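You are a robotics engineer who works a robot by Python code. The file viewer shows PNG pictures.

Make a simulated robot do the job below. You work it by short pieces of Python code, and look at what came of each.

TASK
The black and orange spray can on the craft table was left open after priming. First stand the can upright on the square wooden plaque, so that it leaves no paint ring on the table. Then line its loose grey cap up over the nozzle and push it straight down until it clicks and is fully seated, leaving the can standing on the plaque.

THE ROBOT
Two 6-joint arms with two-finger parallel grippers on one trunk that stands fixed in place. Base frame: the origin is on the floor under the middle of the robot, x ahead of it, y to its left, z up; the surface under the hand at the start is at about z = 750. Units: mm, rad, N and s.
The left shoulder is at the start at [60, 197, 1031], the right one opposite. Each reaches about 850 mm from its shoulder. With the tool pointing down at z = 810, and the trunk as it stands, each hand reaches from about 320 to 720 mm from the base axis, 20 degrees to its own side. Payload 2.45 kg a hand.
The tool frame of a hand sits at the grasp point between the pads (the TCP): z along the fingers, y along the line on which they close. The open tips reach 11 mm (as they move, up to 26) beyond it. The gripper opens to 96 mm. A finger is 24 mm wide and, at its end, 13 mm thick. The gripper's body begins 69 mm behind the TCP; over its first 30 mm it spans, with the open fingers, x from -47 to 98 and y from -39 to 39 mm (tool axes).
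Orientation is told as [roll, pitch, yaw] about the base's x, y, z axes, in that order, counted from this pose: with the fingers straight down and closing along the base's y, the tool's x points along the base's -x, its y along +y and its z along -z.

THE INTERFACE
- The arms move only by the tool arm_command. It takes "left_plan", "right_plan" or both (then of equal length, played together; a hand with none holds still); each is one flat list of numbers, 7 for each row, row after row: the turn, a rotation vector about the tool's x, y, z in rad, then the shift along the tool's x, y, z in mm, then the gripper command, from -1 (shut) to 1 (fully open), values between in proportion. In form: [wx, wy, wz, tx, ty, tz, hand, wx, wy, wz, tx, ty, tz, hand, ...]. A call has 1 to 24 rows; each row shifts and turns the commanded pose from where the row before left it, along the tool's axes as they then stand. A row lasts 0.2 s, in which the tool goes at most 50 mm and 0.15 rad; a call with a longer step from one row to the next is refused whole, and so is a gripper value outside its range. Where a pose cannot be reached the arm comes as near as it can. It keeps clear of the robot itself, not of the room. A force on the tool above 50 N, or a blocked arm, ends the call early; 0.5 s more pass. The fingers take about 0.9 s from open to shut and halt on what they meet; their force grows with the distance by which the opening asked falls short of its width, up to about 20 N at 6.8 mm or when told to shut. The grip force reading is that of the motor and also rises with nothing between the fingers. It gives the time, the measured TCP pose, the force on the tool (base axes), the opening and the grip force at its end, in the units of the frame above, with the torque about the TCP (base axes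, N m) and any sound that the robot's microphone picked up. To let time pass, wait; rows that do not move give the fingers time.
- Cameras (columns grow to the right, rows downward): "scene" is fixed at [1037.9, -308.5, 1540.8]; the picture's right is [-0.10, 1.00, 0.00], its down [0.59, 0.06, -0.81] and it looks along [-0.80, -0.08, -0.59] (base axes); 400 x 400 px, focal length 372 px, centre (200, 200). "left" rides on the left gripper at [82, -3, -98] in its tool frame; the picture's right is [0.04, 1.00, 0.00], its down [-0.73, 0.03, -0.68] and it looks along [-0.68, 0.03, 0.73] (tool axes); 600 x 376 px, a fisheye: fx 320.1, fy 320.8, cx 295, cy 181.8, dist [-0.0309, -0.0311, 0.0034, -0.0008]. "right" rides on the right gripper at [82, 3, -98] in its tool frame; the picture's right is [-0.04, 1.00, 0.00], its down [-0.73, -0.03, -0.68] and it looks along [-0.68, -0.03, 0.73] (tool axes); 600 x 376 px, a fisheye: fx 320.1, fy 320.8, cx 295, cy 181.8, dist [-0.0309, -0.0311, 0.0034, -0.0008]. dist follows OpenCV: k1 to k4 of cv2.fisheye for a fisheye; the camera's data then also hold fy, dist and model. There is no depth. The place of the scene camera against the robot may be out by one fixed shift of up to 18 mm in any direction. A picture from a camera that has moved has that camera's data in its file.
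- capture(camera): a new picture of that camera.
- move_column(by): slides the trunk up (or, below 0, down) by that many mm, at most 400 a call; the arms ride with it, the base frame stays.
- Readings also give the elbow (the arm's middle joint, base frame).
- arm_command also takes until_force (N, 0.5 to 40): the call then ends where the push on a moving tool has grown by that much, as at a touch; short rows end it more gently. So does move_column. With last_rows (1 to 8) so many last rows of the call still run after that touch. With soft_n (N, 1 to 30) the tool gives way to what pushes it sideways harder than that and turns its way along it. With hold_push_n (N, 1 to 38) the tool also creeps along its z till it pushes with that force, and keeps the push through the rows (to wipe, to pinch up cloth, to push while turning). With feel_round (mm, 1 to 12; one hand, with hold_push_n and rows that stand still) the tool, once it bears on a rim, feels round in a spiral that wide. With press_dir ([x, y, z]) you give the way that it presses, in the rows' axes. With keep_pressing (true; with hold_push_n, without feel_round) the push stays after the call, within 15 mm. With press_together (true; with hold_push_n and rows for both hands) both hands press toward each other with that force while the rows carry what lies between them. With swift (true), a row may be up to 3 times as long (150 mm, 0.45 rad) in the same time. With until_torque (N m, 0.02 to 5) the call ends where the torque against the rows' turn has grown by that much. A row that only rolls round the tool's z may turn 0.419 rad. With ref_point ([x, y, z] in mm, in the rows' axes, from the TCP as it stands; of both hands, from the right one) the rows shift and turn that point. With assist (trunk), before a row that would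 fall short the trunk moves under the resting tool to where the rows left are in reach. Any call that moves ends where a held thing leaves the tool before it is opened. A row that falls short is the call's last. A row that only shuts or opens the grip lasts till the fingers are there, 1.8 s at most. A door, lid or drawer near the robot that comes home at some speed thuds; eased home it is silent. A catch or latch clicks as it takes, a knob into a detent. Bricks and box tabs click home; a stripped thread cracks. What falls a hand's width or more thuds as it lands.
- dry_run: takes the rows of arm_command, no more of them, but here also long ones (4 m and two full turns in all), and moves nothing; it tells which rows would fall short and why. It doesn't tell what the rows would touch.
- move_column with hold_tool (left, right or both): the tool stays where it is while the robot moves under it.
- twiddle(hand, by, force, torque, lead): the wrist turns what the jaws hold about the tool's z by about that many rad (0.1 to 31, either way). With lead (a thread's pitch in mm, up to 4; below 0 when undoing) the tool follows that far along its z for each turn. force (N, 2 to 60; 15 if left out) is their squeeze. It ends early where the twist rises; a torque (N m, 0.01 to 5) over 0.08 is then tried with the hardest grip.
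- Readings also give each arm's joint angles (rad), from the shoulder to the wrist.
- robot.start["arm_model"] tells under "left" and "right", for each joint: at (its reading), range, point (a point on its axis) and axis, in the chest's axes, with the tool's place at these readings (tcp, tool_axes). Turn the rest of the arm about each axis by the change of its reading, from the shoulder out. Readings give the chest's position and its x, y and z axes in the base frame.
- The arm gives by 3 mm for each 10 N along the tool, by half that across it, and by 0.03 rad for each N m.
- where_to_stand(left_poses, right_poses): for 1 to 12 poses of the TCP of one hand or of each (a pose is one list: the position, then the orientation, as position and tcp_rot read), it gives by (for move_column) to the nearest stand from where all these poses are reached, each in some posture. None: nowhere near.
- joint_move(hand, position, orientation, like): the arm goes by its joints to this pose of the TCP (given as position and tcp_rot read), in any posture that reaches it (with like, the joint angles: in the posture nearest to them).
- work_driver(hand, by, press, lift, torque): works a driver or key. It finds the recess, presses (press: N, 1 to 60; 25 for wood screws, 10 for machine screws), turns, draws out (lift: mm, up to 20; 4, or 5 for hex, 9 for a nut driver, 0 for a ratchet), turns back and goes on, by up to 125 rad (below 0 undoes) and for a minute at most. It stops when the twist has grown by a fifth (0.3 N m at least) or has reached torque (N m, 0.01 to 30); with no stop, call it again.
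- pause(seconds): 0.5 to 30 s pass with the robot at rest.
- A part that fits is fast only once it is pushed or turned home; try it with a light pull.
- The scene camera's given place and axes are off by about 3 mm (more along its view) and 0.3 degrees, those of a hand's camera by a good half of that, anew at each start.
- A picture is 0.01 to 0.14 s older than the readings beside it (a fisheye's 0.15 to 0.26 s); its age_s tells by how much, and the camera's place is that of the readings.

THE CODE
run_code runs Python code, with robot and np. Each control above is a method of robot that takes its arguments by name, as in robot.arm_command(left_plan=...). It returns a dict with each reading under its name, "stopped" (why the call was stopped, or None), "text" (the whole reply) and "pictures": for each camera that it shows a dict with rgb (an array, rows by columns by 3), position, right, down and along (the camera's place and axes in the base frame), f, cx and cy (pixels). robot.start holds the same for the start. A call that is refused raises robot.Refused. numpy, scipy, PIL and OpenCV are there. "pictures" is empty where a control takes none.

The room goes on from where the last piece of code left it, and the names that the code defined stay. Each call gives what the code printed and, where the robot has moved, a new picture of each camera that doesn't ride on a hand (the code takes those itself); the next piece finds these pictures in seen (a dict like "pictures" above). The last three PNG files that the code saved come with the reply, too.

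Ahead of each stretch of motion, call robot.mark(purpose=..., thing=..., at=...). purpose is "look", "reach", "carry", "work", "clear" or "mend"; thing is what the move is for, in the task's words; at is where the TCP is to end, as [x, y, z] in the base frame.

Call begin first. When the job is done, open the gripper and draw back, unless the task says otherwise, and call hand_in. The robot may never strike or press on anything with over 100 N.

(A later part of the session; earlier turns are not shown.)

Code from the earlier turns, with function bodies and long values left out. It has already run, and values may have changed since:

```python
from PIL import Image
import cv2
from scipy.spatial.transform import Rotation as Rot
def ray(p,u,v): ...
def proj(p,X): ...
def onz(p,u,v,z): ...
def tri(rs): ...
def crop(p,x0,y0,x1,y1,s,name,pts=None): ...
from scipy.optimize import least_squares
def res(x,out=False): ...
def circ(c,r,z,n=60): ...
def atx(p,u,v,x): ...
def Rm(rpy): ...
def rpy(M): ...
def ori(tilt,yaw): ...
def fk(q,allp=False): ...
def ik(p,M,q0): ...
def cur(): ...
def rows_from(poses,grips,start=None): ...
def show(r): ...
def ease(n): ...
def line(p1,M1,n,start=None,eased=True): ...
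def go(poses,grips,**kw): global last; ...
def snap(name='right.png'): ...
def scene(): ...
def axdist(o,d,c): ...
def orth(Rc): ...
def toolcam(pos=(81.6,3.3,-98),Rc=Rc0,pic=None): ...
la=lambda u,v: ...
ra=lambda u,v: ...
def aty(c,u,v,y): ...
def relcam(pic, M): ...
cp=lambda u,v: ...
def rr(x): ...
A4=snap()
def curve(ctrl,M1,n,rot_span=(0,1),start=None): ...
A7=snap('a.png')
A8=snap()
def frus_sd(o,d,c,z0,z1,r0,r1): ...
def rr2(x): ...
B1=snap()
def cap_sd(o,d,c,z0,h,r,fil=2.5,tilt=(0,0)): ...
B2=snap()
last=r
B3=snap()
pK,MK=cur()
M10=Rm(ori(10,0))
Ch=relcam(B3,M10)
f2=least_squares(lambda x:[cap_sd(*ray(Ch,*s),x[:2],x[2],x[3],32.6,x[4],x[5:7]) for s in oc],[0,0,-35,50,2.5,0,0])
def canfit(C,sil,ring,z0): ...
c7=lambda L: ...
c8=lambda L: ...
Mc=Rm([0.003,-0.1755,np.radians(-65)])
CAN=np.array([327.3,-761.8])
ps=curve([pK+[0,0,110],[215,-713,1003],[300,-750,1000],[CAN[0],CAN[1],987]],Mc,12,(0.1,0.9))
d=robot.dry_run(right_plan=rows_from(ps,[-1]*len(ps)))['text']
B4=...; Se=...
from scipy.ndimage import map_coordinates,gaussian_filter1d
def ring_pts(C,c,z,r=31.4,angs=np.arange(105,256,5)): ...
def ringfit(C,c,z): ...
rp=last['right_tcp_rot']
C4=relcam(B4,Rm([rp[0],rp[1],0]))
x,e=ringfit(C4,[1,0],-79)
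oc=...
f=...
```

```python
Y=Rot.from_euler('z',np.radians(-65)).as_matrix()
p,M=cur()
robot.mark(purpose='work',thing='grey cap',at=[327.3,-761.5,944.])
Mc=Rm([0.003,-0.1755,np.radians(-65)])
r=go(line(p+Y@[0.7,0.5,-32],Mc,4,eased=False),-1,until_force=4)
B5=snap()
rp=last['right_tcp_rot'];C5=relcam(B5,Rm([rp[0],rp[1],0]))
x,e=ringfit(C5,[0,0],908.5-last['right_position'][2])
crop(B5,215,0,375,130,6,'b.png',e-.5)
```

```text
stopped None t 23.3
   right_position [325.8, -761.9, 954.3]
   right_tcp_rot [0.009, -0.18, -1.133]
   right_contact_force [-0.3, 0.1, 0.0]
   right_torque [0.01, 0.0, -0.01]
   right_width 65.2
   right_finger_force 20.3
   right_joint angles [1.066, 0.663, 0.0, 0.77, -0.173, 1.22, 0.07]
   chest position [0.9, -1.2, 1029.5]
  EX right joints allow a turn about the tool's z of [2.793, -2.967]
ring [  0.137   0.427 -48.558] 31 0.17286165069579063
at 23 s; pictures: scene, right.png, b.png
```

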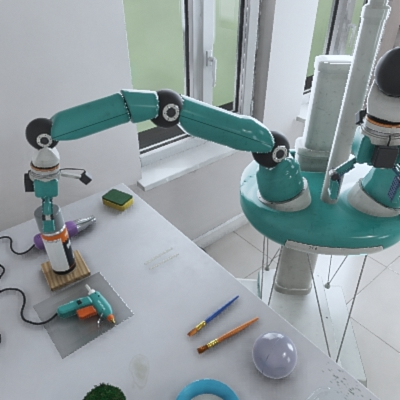

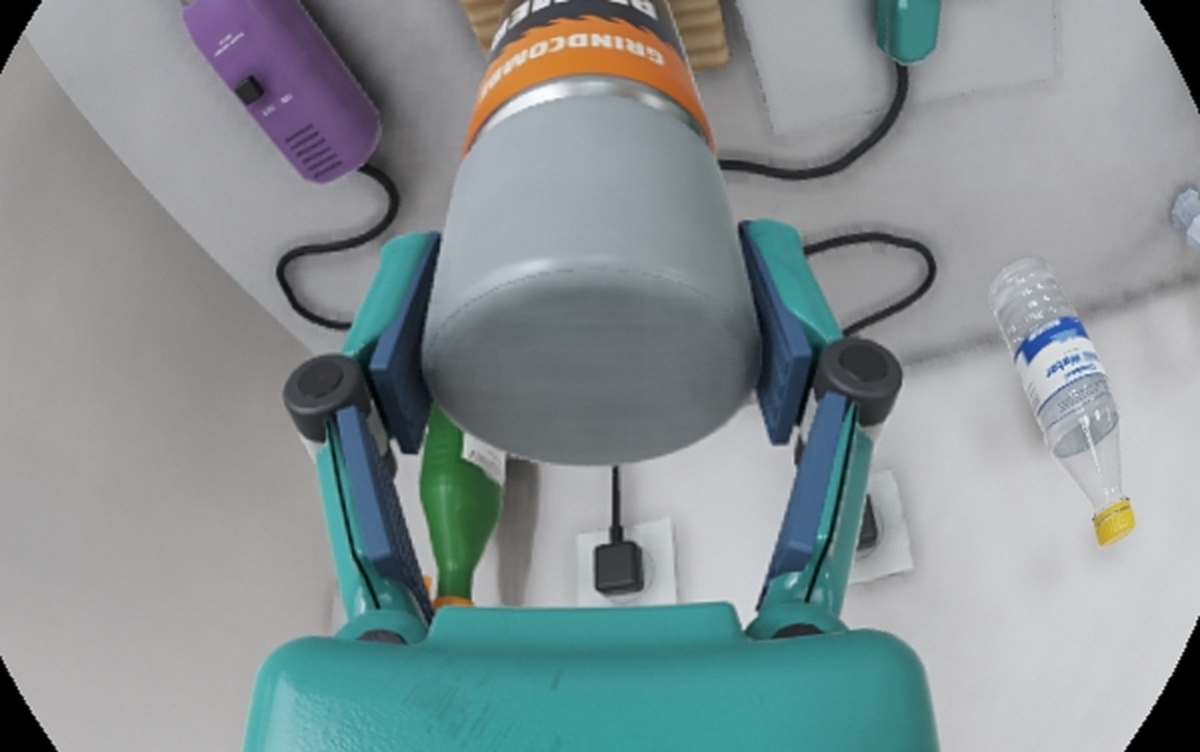

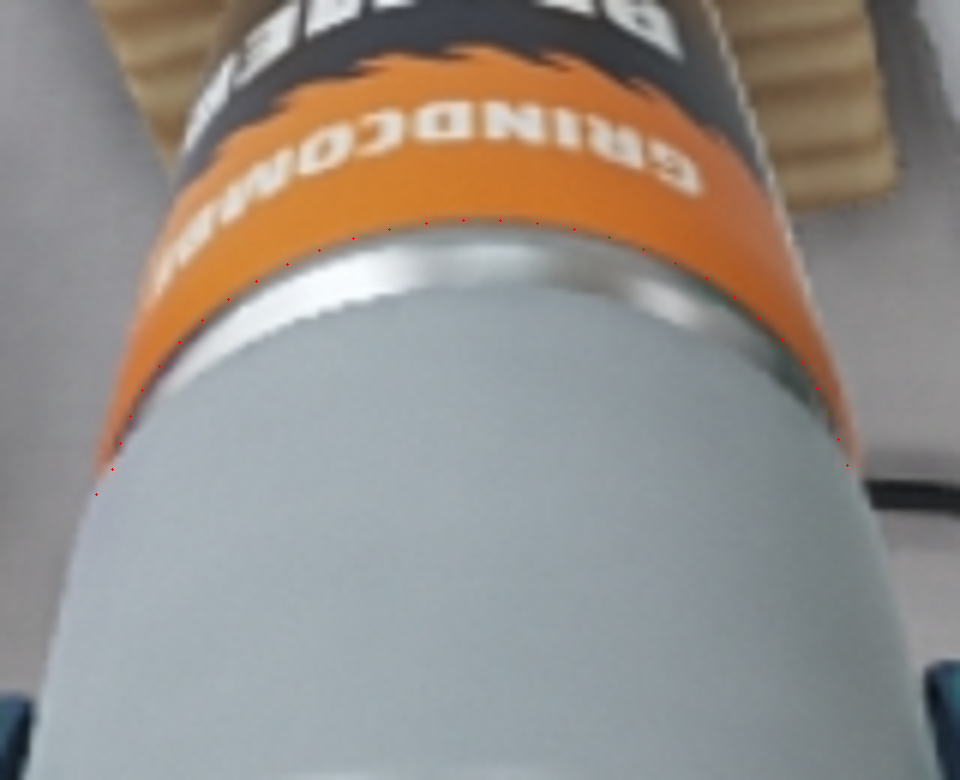

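```python
p,M=cur()
dz=np.cumsum([2.5]*3+[1.5]*11)
ps=[(p+Y@[0.6*np.clip((z-13)/9,0,1),0.4*min(z/5,1),-z],M) for z in dz]
r=go(ps,-1,until_force=28)
print(r['text'])
B6=snap()
crop(B6,215,0,375,130,6,'b.png')
Sf=scene();crop(Sf,10,170,110,300,8,'a.png')
```

```text
stopped None t 26.4
   right_position [327.1, -761.5, 941.9]
   right_tcp_rot [0.011, -0.193, -1.132]
   right_contact_force [-0.5, 1.6, 19.9]
   right_torque [0.06, -0.03, 0.05]
   right_width 65.2
   right_finger_force 19.8
   right_joint angles [1.072, 0.67, 0.0, 0.806, -0.173, 1.166, 0.07]
   chest position [-0.0, 2.6, 1030.2]
  EX right joints allow a turn about the tool's z of [2.793, -2.967]
  EX heard snap
t: 26.4
left_position: [433.7, -59.0, 1146.7]
left_tcp_rot: [-0.002, 0.0, 0.0]
left_contact_force: [-0.8, 0.1, 0.1]
left_torque: [-0.01, 0.0, -0.03]
left_width: 95.9
left_finger_force: 0.1
left_joint angles: [-0.763, 0.649, 0.0, 1.103, -0.251, 1.635, 0.777]
left_elbow: [226.5, 129.5, 1319.8]
right_position: [327.1, -761.5, 941.9]
right_tcp_rot: [0.011, -0.193, -1.132]
right_contact_force: [-0.5, 1.6, 19.9]
right_torque: [0.06, -0.03, 0.05]
right_width: 65.2
right_finger_force: 19.8
right_joint angles: [1.072, 0.67, 0.0, 0.806, -0.173, 1.166, 0.07]
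right_elbow: [174.8, -471.4, 1185.4]
right joints allow a turn about the tool's z of: [2.793, -2.967]
trunk travel left (down, up): [-506.0, 84.0]
chest position: [-0.0, 2.6, 1030.2]
chest axes: [[1.0, 0.0, 0.0005], [0.0, 1.0, -0.0019], [-0.0005, 0.0019, 1.0]]
heard: snap
at 26 s; pictures: scene, right.png, b.png, a.png
```

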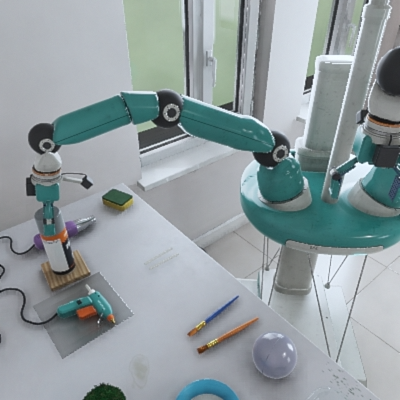

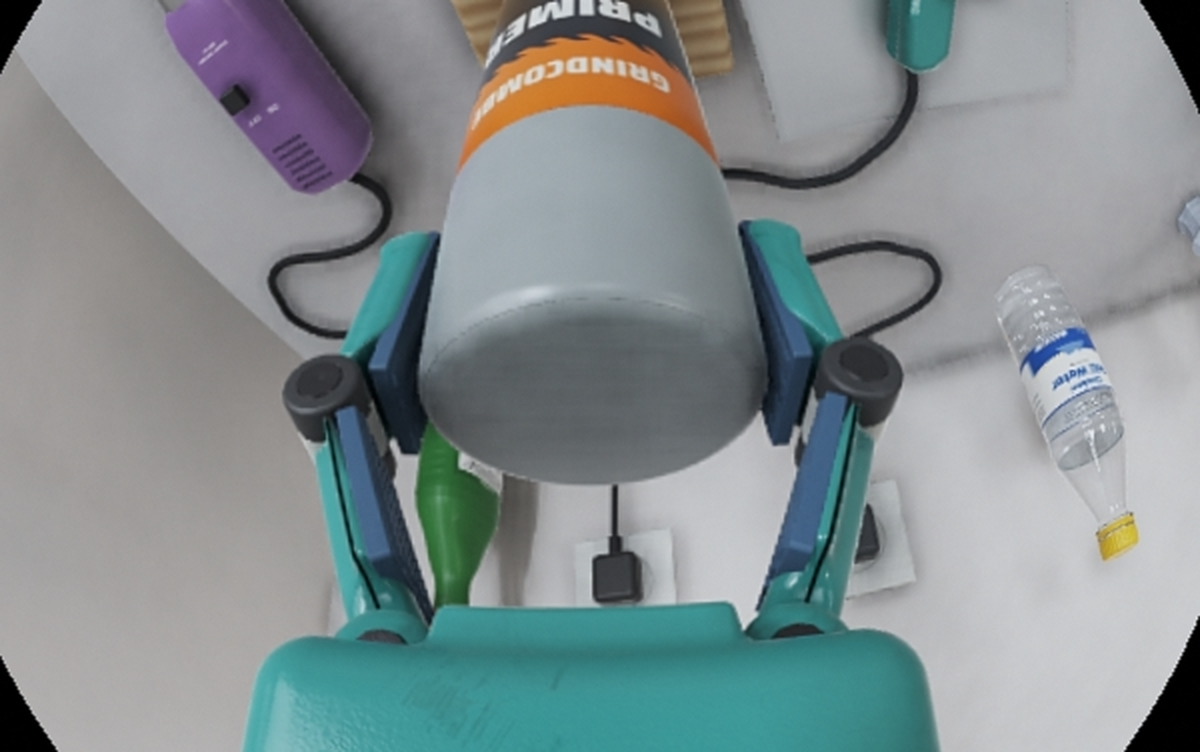

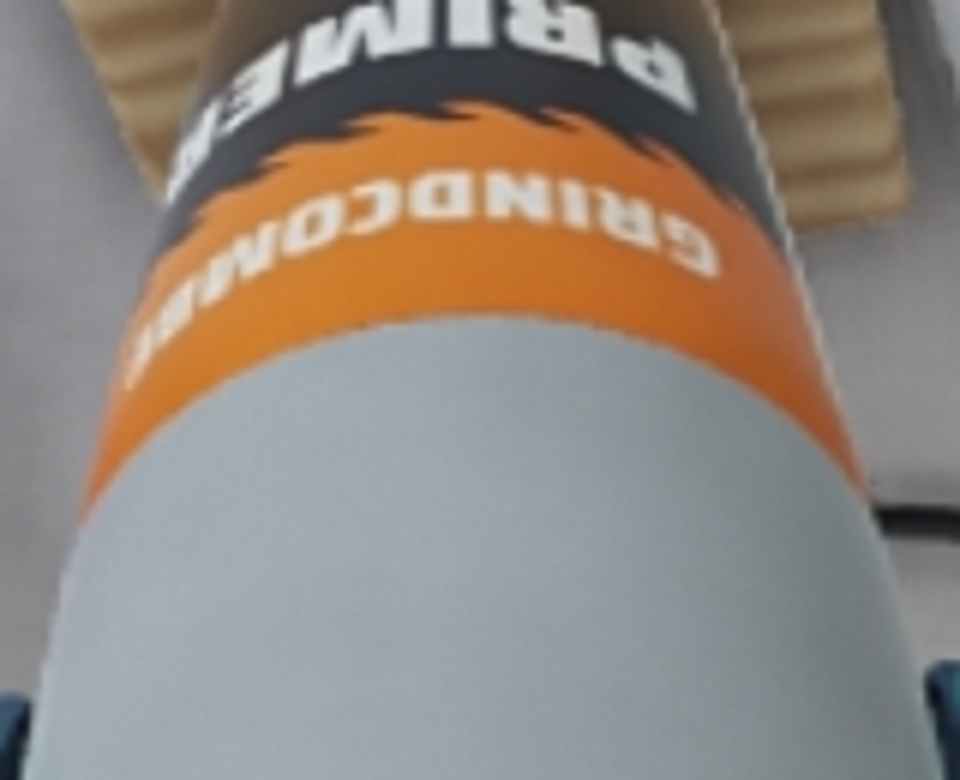

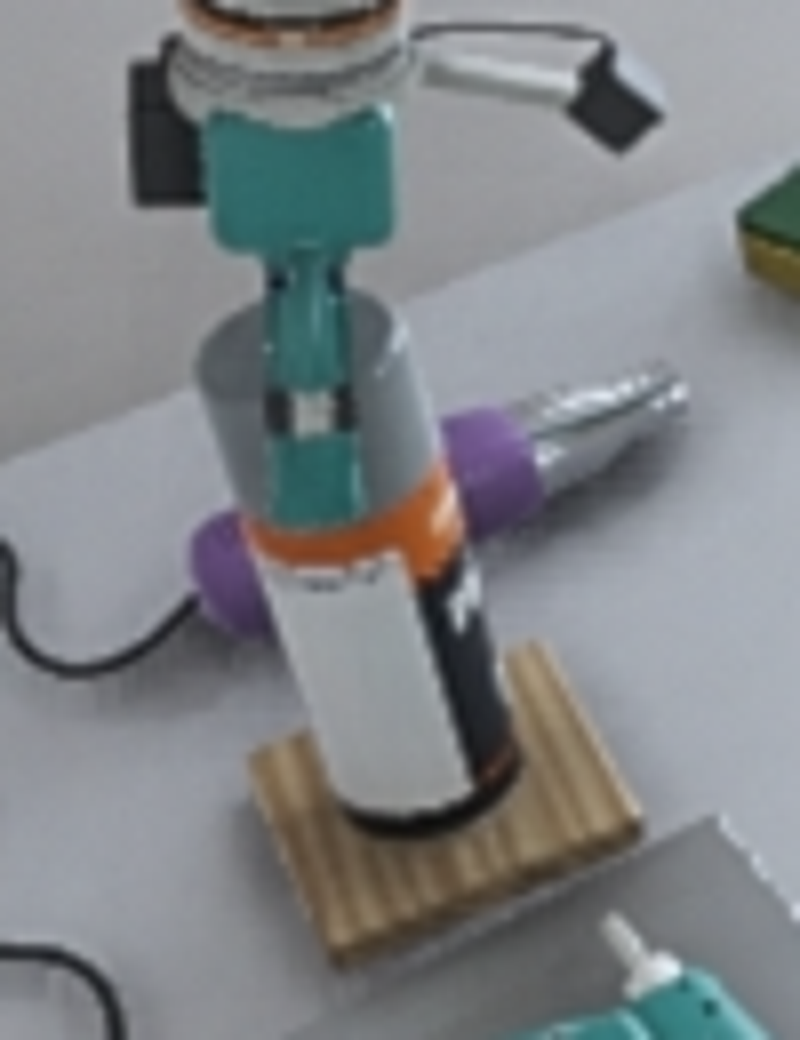

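```python
p,M=cur()
robot.mark(purpose='work',thing='grey cap',at=[327.1,-761.5,943.])
r=go([(p+Y@[-0.6*z/10,0,z],M) for z in (4,8,10,10,10,10)],-1)
B7=snap()
```

```text
stopped None t 27.7
   right_position [326.5, -762.3, 942.0]
   right_tcp_rot [0.003, -0.188, -1.133]
   right_contact_force [-0.5, -2.0, 2.4]
   right_torque [-0.2, -0.02, 0.03]
   right_width 65.2
   right_finger_force 19.4
   right_joint angles [1.068, 0.667, 0.0, 0.813, -0.178, 1.169, 0.077]
   chest position [0.1, 0.0, 1030.8]
  EX left_mean force [-0.15, -0.06, -0.28]
  EX right_mean force [-0.75, -1.25, 2.11]
  EX right joints allow a turn about the tool's z of [2.793, -2.967]
at 28 s; pictures: scene, right.png
```

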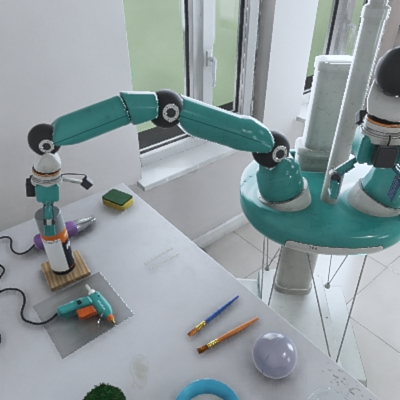

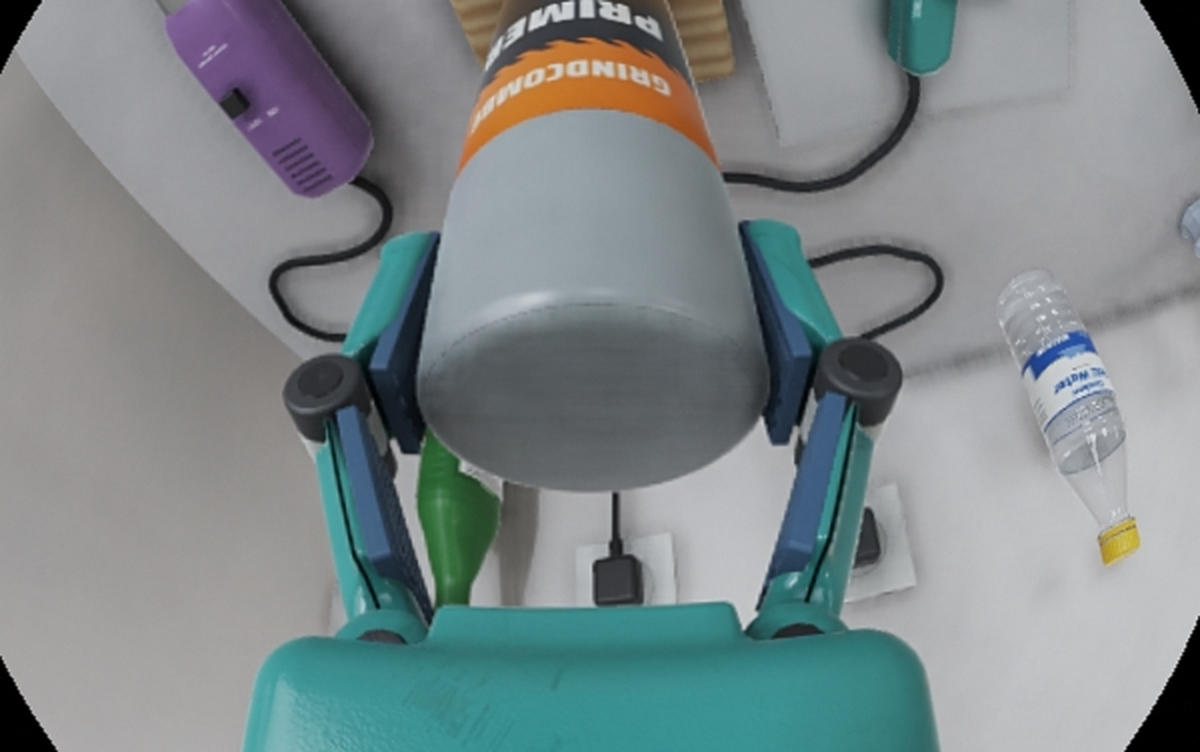

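```python
p,M=cur()
r=go([(p+np.array([-0.2,-0.3,2.3]),M)]*4,-1)
B8=snap()
crop(B8,215,0,375,130,6,'b.png')
```

```text
stopped None t 28.6
   right_position [326.2, -762.8, 942.1]
   right_tcp_rot [0.008, -0.184, -1.132]
   right_contact_force [0.4, -0.4, -2.1]
   right_torque [-0.09, -0.05, 0.03]
   right_width 65.2
   right_finger_force 19.9
   right_joint angles [1.07, 0.67, 0.0, 0.803, -0.175, 1.178, 0.072]
   chest position [0.4, -0.2, 1030.7]
  EX left_mean force [-0.01, -0.28, 0.16]
  EX right_mean force [0.51, -0.42, -1.49]
  EX right joints allow a turn about the tool's z of [2.793, -2.967]
at 29 s; pictures: scene, right.png, b.png
```

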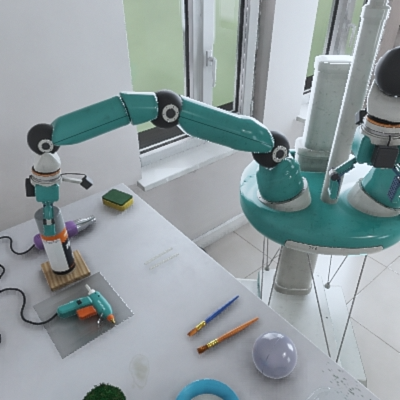

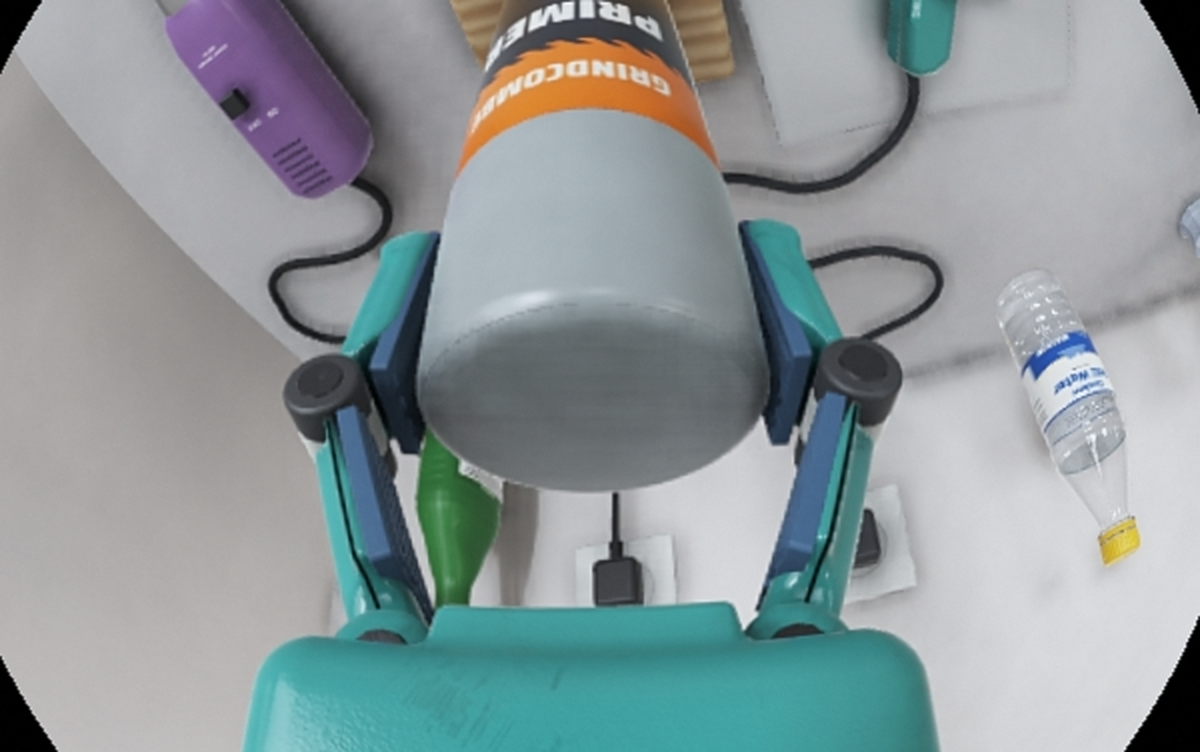

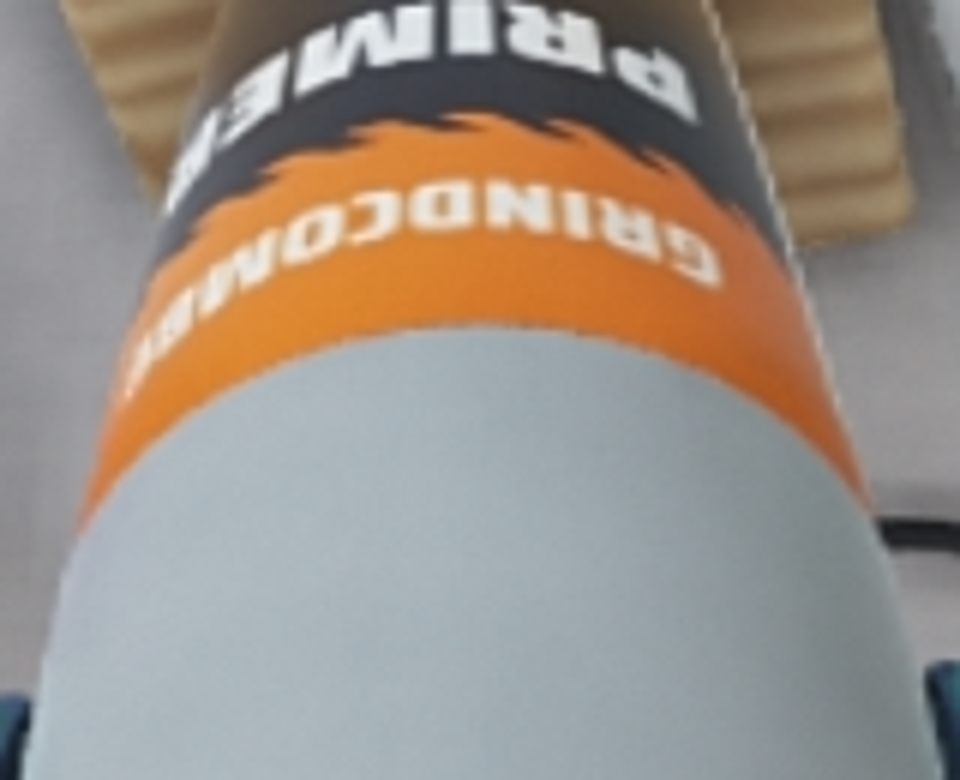

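```python
def unwrap(C,c,z0,r=32.7):
    a=np.radians(np.linspace(105,255,900));z=np.linspace(10,-30,320)+z0
    A,Z=np.meshgrid(a,z)
    X=np.stack([c[0]+r*np.cos(A),c[1]+r*np.sin(A),Z],-1).reshape(-1,3)
    uv=proj(C,X).reshape(320,900,2).astype(np.float32)-.5
    im=cv2.remap(np.ascontiguousarray(C['rgb']),uv[...,0],uv[...,1],cv2.INTER_CUBIC)
    im[80,::6]=(0,255,0)
    return im
rp=last['right_tcp_rot'];C8=relcam(B8,Rm([rp[0],rp[1],0]))
e=ring_pts(C8,[0,0],-33,32.6)
f=least_squares(lambda x:[np.linalg.norm(onz(C8,*s,x[2])[:2]-x[:2])-32.6 for s in e],[0,0,-33]);print(f.x,np.std(f.fun))
oc=[(u/2,v/2) for u,v in [(417,380),(770,375),(590,492),(480,467),(710,460),(443,235),(738,225)]]+[tuple(s) for s in e[::3]]
f2=least_squares(lambda x:[cap_sd(*ray(C8,*s),x[:2],x[2],x[3],32.6,3.5) for s in oc],[0,0,-35,50]);print('cap',f2.x,f2.fun)
ims=[unwrap(relcam(A7,Rm([0.005,-0.18,0])),[0.3,0.1],23.4),unwrap(C5,[0.137,0.427],-48.558),unwrap(C8,f2.x[:2],f2.x[2])]
Image.fromarray(np.vstack(ims)).save('a.png')
Sg=scene()
a=np.hstack([np.array(Image.fromarray(s['rgb']).crop((30,200,80,250)).resize((600,600),Image.BICUBIC)) for s in (Se,Sg)])
Image.fromarray(a).save('b.png')
```

```text
[  0.291  -0.039 -30.592] 0.13290247124300708
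cap [  0.737  -0.017 -31.409  51.225] [-0.386 -0.118  0.854 -0.354 -0.847 -0.077  0.555 -0.211  0.105  0.078
 -0.063  0.036  0.002 -0.041  0.04  -0.108  0.442]
at 29 s; pictures: a.png, b.png
```

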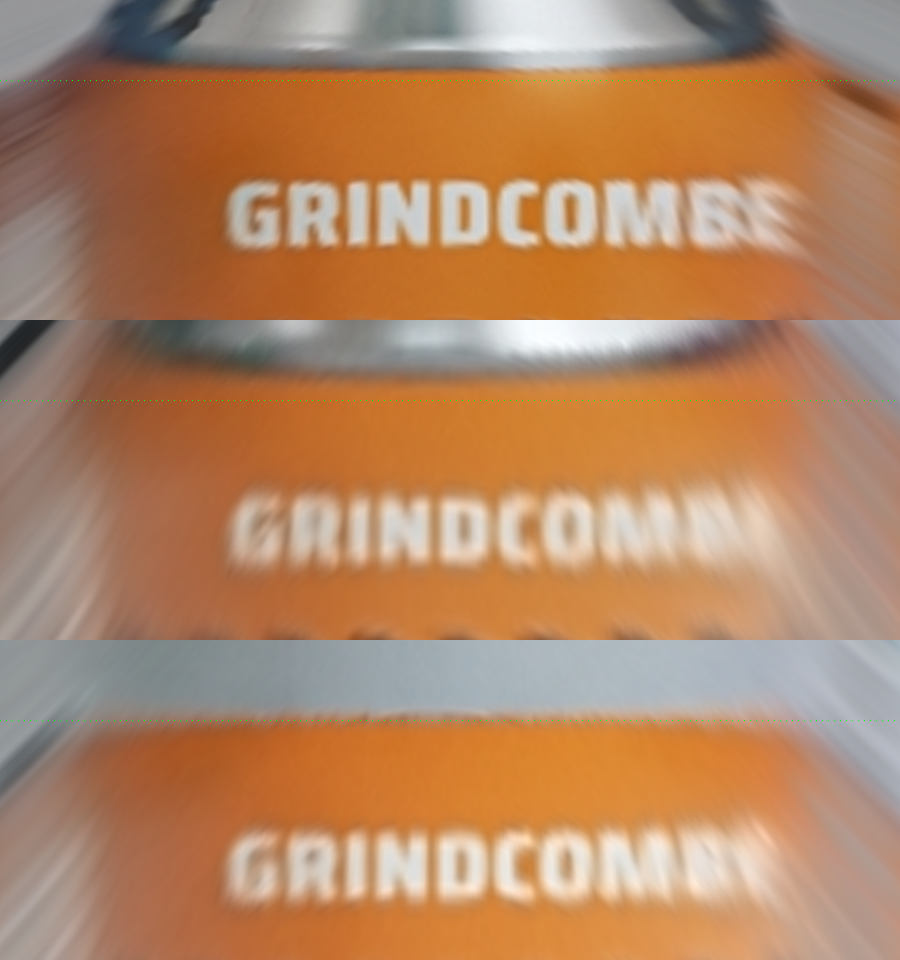

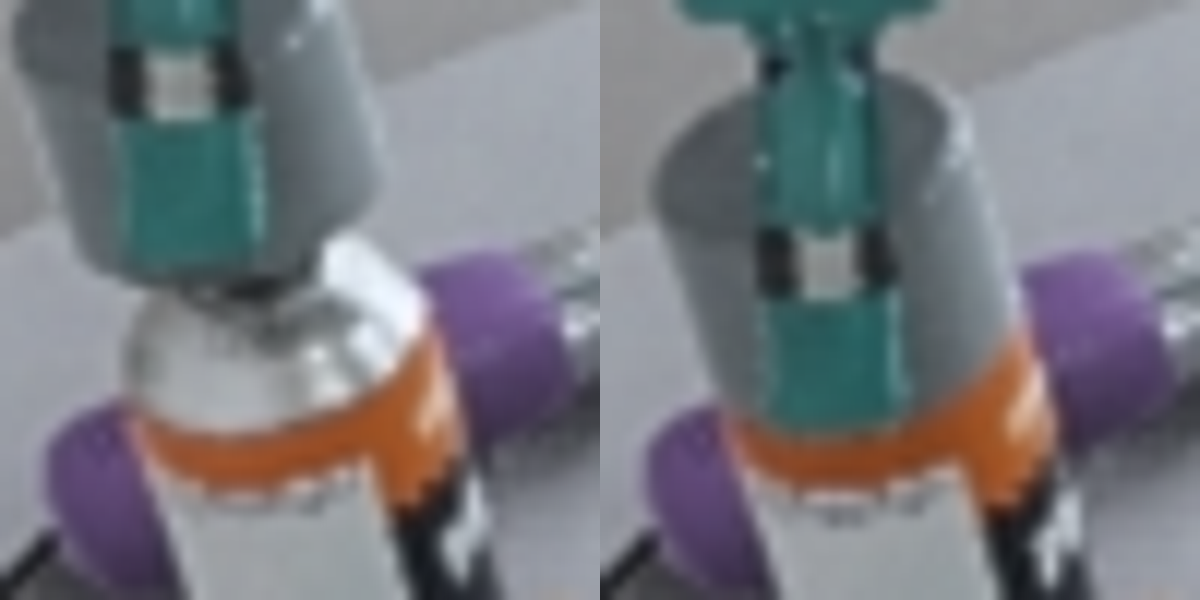

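```python
def enh(p,x0,y0,x1,y1,s,name):
    a=np.array(Image.fromarray(p['rgb']).crop((x0,y0,x1,y1)).resize(((x1-x0)*s,(y1-y0)*s),Image.BICUBIC)).astype(float)
    Image.fromarray(np.clip((a-70)*2,0,255).astype(np.uint8)).save(name)
enh(B2,195,35,395,255,5,'a.png')
enh(B8,195,35,395,255,5,'b.png')
for nm,pic in [('B2',B2),('B3',B3),('B5',B5),('B6',B6),('B7',B7),('B8',B8),('A7',A7),('A8',A8)]:
    print(nm,np.arcsin(pic['along'][2]),rpy(pic['tcp'][1]),pic['position'],pic['tcp'][0])
for nm,pic,a,b in [('B5',B5,32,52),('B6',B6,48,58),('B8',B8,48,58)]:
    print(nm);print(np.c_[np.arange(a,b),pic['rgb'][a:b,290:302].mean(1)].round())
```

```text
B2 -0.6493891436355306 [ 0.001 -0.175 -1.396] [ 157.4 -596.   868. ] [ 171.3 -693.5  784.3]
B3 -0.6492635929845174 [ 0.004 -0.176 -1.399] [ 154.7 -596.2  868. ] [ 170.3 -693.9  785.5]
B5 -0.6462539540773383 [ 0.009 -0.18  -1.133] [ 286.1 -672.1 1037.1] [ 325.8 -761.9  954.3]
B6 -0.6324219123869109 [ 0.011 -0.193 -1.132] [ 286.8 -671.9 1023.9] [ 327.1 -761.5  941.9]
B7 -0.6372656487003039 [ 0.003 -0.188 -1.133] [ 288.3 -671.3 1023.4] [ 326.5 -762.3  942. ]
B8 -0.6412530021426549 [ 0.008 -0.184 -1.132] [ 287.  -672.1 1024. ] [ 326.2 -762.8  942.1]
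A7 -0.6427513195419918 [ 0.005 -0.18  -1.135] [ 286.9 -672.6  966.9] [ 327.  -762.3  885. ]
A8 -0.6522801230344033 [ 0.008 -0.174 -1.135] [ 288.4 -670.3 1057.7] [ 328.1 -759.5  975.5]
B5
[[ 32. 204. 120.  44.]
 [ 33. 204. 120.  43.]
 [ 34. 203. 120.  48.]
 [ 35. 192. 121.  61.]
 [ 36. 159. 111.  73.]
 [ 37. 139. 116. 100.]
 [ 38. 138. 135. 132.]
 [ 39. 142. 148. 149.]
 [ 40. 154. 162. 165.]
 [ 41. 184. 193. 196.]
 [ 42. 188. 197. 200.]
 [ 43. 181. 189. 193.]
 [ 44. 174. 183. 186.]
 [ 45. 169. 178. 181.]
 [ 46. 161. 171. 175.]
 [ 47. 153. 163. 168.]
 [ 48. 146. 157. 163.]
 [ 49. 147. 159. 164.]
 [ 50. 149. 161. 166.]
 [ 51. 152. 163. 168.]]
B6
[[ 48. 199. 113.  39.]
 [ 49. 199. 113.  40.]
 [ 50. 194. 112.  43.]
 [ 51. 179. 112.  58.]
 [ 52. 170. 132. 102.]
 [ 53. 164. 154. 146.]
 [ 54. 154. 161. 164.]
 [ 55. 150. 161. 166.]
 [ 56. 150. 161. 167.]
 [ 57. 150. 161. 166.]]
B8
[[ 48. 213. 122.  43.]
 [ 49. 213. 121.  42.]
 [ 50. 212. 120.  42.]
 [ 51. 210. 120.  44.]
 [ 52. 201. 121.  55.]
 [ 53. 185. 128.  84.]
 [ 54. 171. 145. 128.]
 [ 55. 171. 169. 169.]
 [ 56. 162. 171. 177.]
 [ 57. 159. 171. 177.]]
at 29 s; pictures: a.png, b.png
```

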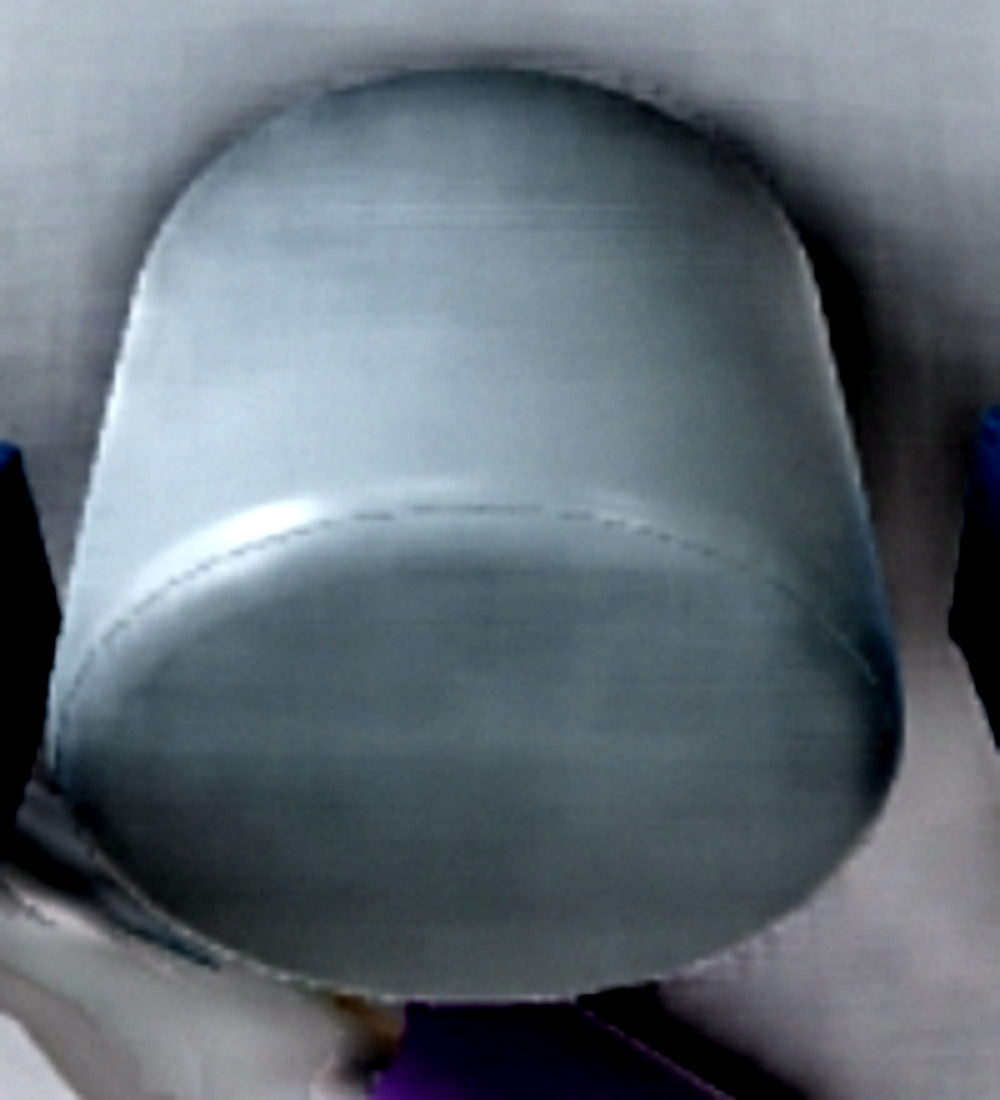

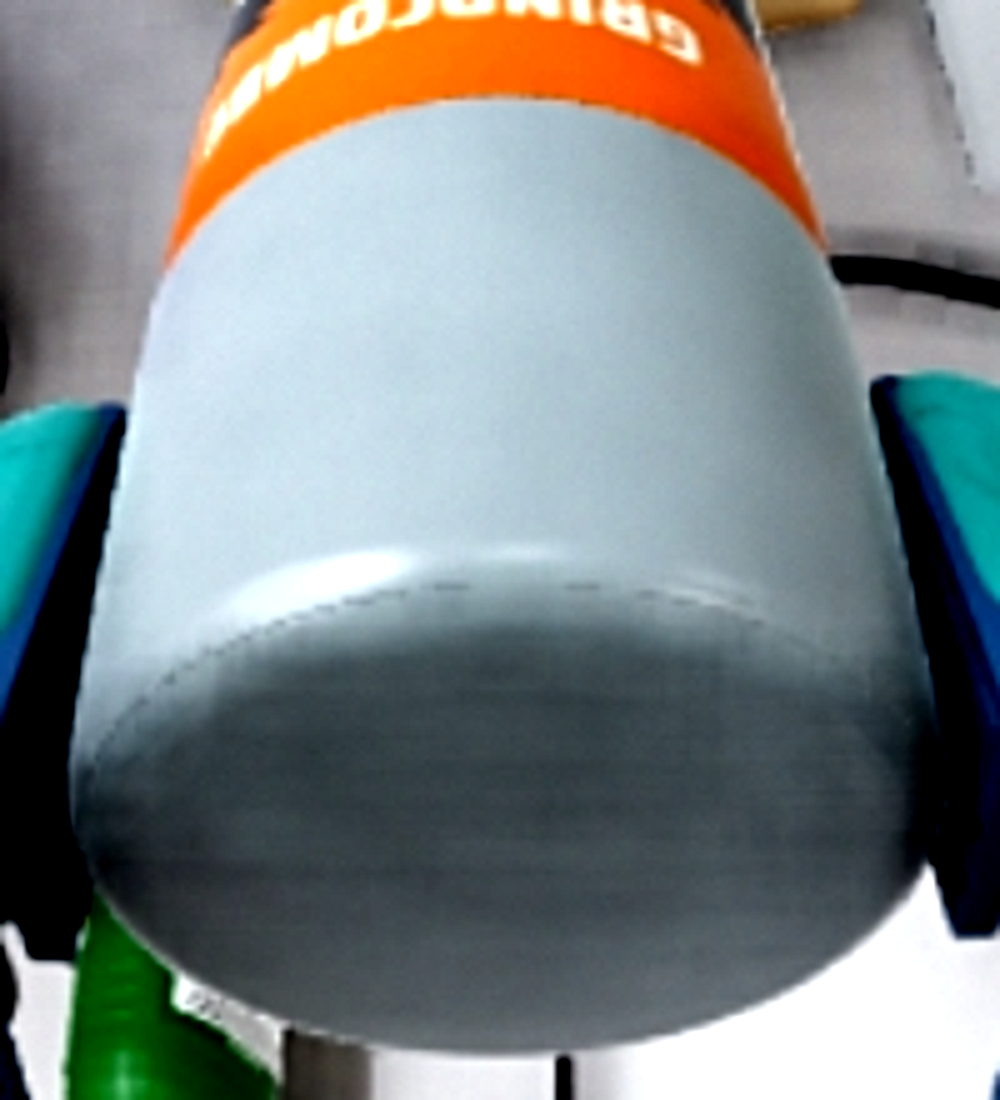

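```python
def C_(pic,pitch): return relcam(pic,Rm([0,pitch,0]))
for ref,vs in [(B3,(47.4,133.6,234.2)),(B2,(48.6,136.6,235.8))]:
    Cr=C_(ref,-0.1757)
    F=np.array([atx(Cr,296,v,x) for v,x in zip(vs,(-32.6,-31.4,31.2))]);print(F)
    for nm,pitch,v8 in [('B4/5',-0.1757,(47.5,134.2,233.0)),('B8',-0.184,(54.4,151.6,246.2)),('B8',-0.184,(54.9,151.6,246.2))]:
        def rr(x):
            X=(F-[0,0,F[0,2]])@Rot.from_rotvec([0,x[2],0]).as_matrix().T+[x[0],0,x[1]]
            return proj(C_(B8,pitch),X)[:,1]-v8
        print(nm,least_squares(rr,[0,-32,0]).x)
# text rows of the label give the can's height relative to the camera
def prof(C,c):
    a=np.radians(np.linspace(160,200,120));z=np.arange(60,-110,-0.1)
    A,Z=np.meshgrid(a,z)
    X=np.stack([c[0]+32.7*np.cos(A),c[1]+32.7*np.sin(A),Z],-1).reshape(-1,3)
    uv=proj(C,X)-.5
    b=map_coordinates(C['rgb'][...,2].astype(float),[uv[:,1],uv[:,0]],order=1).reshape(Z.shape).mean(1)
    return z,b
for nm,C,c,z0,zt in [('A7',relcam(A7,Rm([0.005,-0.18,0])),[0.3,0.1],23.4,885.3),('A8',relcam(A8,Rm([0.008,-0.174,0])),[1.4,-.7],-67,975.3),('B5',C5,[-0.3,0.4],-47.3,955),('B8',C8,[0,0],-33.5,942)]:
    z,b=prof(C,c);m=(z<z0-8)&(z>z0-25);w=np.clip(b[m]-np.percentile(b[m],20)-10,0,None)
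    zc=(z[m]*w).sum()/w.sum();print(nm,'text centre rel',zc,'abs',zc+zt)
```

```text
[[-32.6     1.652 -35.799]
 [-31.4     1.133  14.299]
 [ 31.2    -1.237  13.833]]
B4/5 [  0.304 -36.534   0.008]
B8 [ -0.322 -29.385   0.008]
B8 [  0.07  -29.586   0.006]
[[-32.6     1.642 -34.742]
 [-31.4     1.121  15.545]
 [ 31.2    -1.244  14.648]]
B4/5 [  0.252 -36.289   0.004]
B8 [ -0.354 -29.168   0.003]
B8 [  0.036 -29.368   0.001]
A7 text centre rel 6.704310647186812 abs 892.0043106471868
A8 text centre rel -83.23135291559106 abs 892.0686470844089
B5 text centre rel -63.83916490866784 abs 891.1608350913322
B8 text centre rel -48.26966144515387 abs 893.7303385548462
at 29 s; pictures: none, as the robot has not moved
```

```python
a=np.hstack([np.array(Image.fromarray(s['rgb']).crop((35,225,85,290)).resize((400,520),Image.BICUBIC)) for s in (Se,Sf,Sg)])
Image.fromarray(a).save('a.png')
C7=relcam(A7,Rm([0.005,-0.18,0]))
c=[0.3,0.1]
pp=np.r_[circ(c,31.4,23.4,90),circ(c,31.4,25.5,90)]
crop(A7,195,130,400,310,6,'b.png',proj(C7,pp)-.5)
crop(B1,450,290,570,376,9,'c.png')
```

```text
at 29 s; pictures: a.png, b.png, c.png
```

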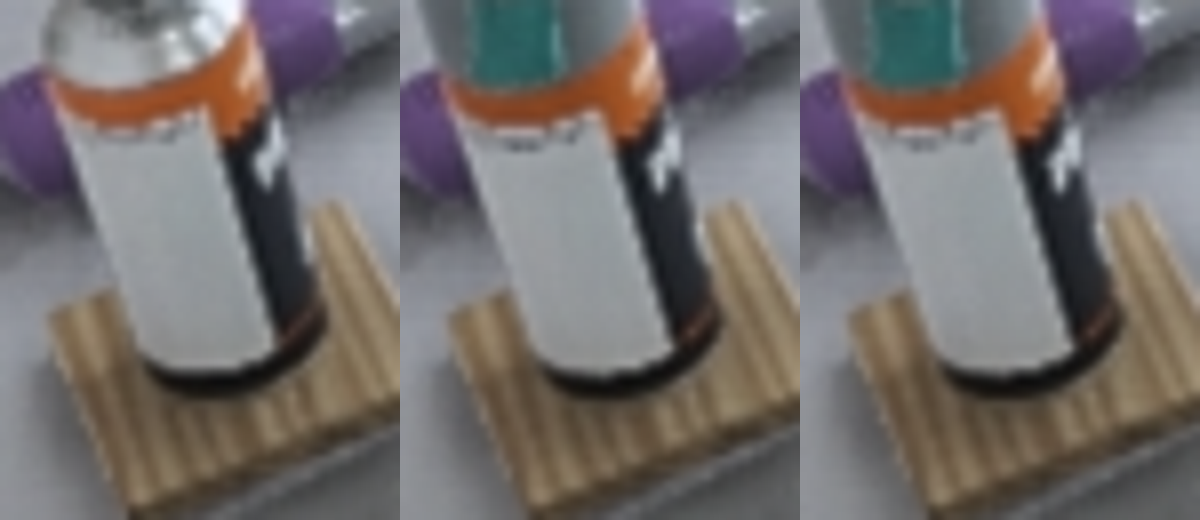

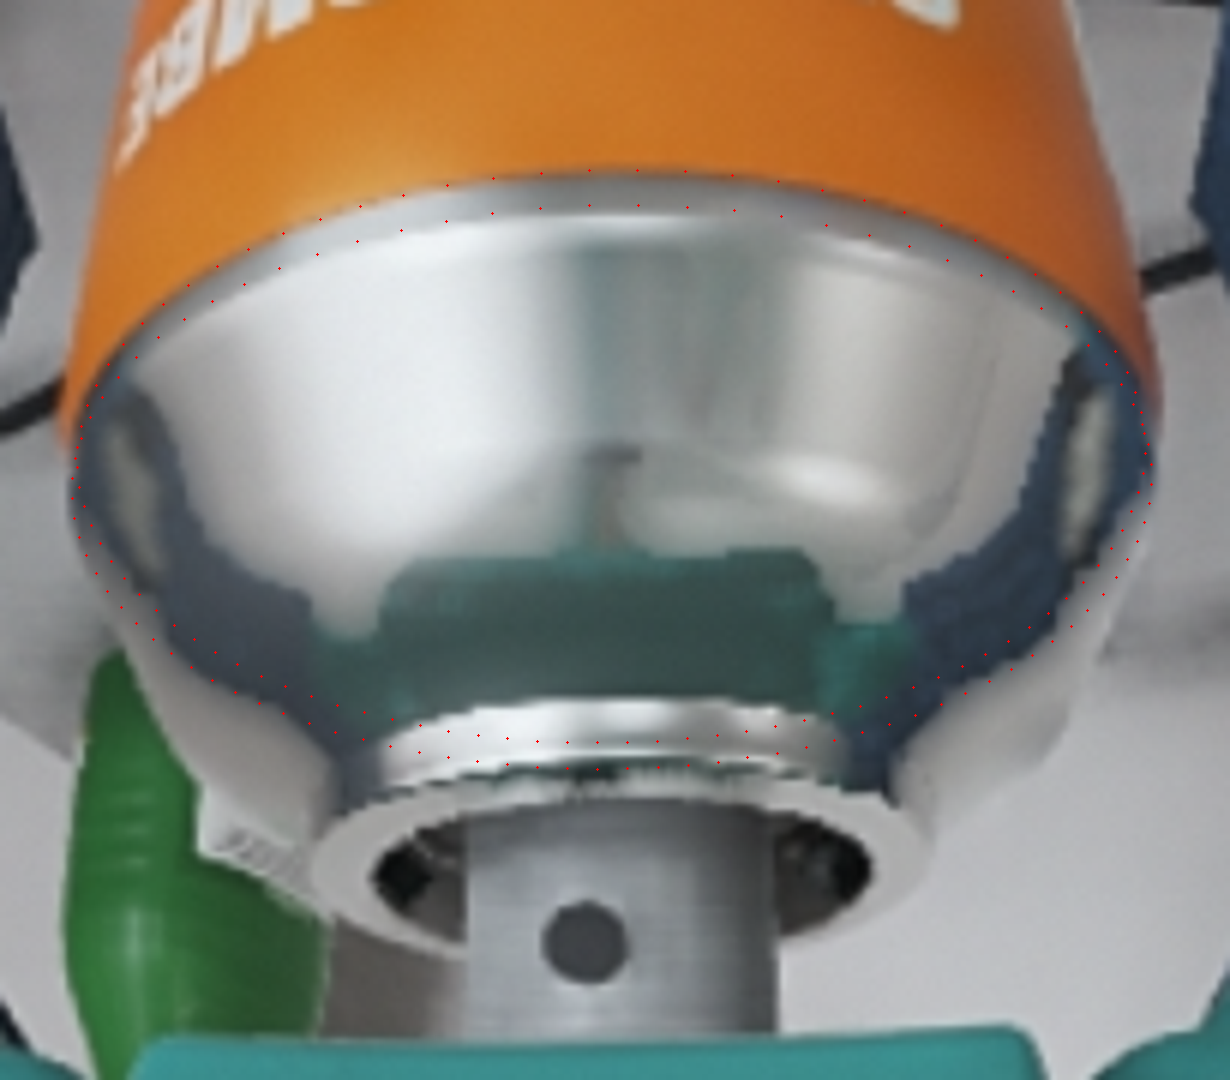

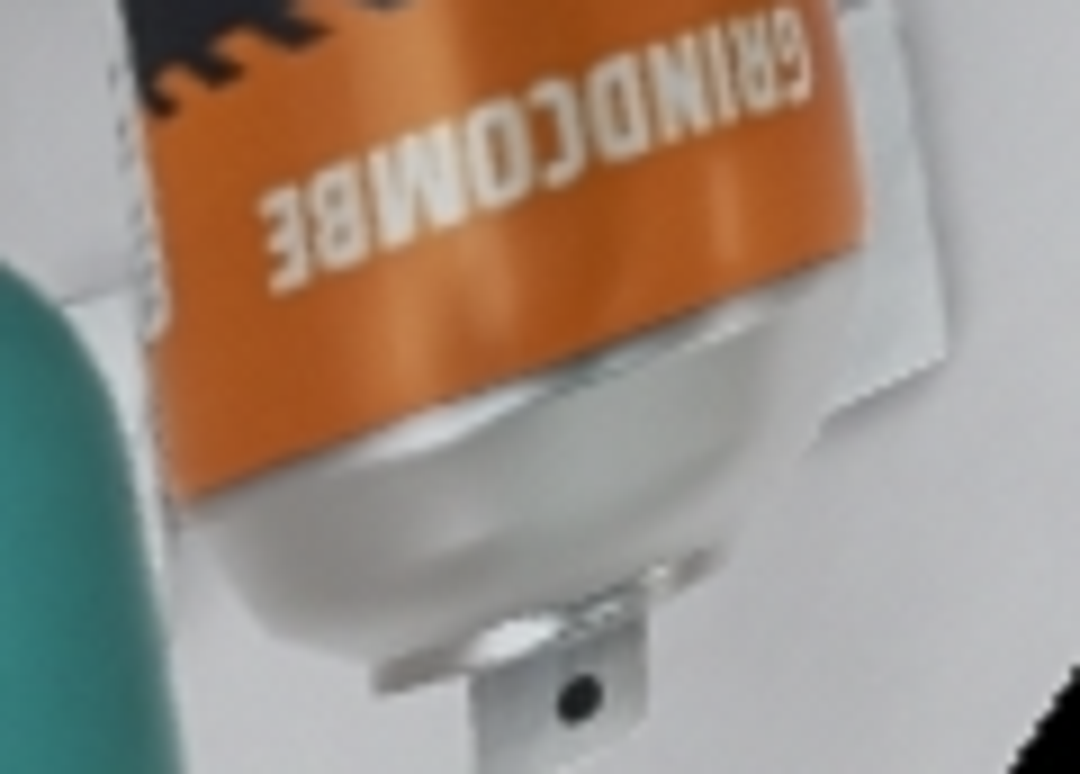

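```python
p,M=cur()
E=p+Y@[-110,0,85]
robot.mark(purpose='clear',thing='grey cap',at=list(map(float,E)))
r=robot.arm_command(right_plan=[0,0,0,0,0,0,1]);last=r;show(r)
B9=snap('c.png')
r=go(curve([p+Y@[-15,0,50],E],M,6),1)
B10=snap()
Sh=scene();crop(Sh,10,170,110,300,8,'a.png')
```

```text
stopped None t 29.8
   right_position [327.6, -762.5, 942.7]
   right_tcp_rot [0.006, -0.184, -1.132]
   right_contact_force [-0.4, 0.7, 0.6]
   right_torque [0.02, 0.0, -0.01]
   right_width 95.9
   right_finger_force 0.0
   right_joint angles [1.07, 0.665, 0.0, 0.808, -0.175, 1.178, 0.073]
   chest position [0.3, 0.0, 1030.8]
  EX left_mean force [-0.13, 0.03, -0.08]
  EX right_mean force [0.48, -0.18, -1.15]
  EX right joints allow a turn about the tool's z of [2.793, -2.967]
stopped None t 31.5
   right_position [280.1, -661.2, 1027.8]
   right_tcp_rot [0.006, -0.186, -1.132]
   right_contact_force [0.2, -0.5, -1.0]
   right_torque [-0.01, -0.04, -0.03]
   right_width 95.9
   right_finger_force 0.1
   right_joint angles [1.025, 0.19, 0.0, 1.408, -0.209, 1.061, 0.148]
   chest position [0.2, 0.0, 1030.8]
  EX right joints allow a turn about the tool's z of [2.793, -3.142]
at 31 s; pictures: scene, c.png, right.png, a.png
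```

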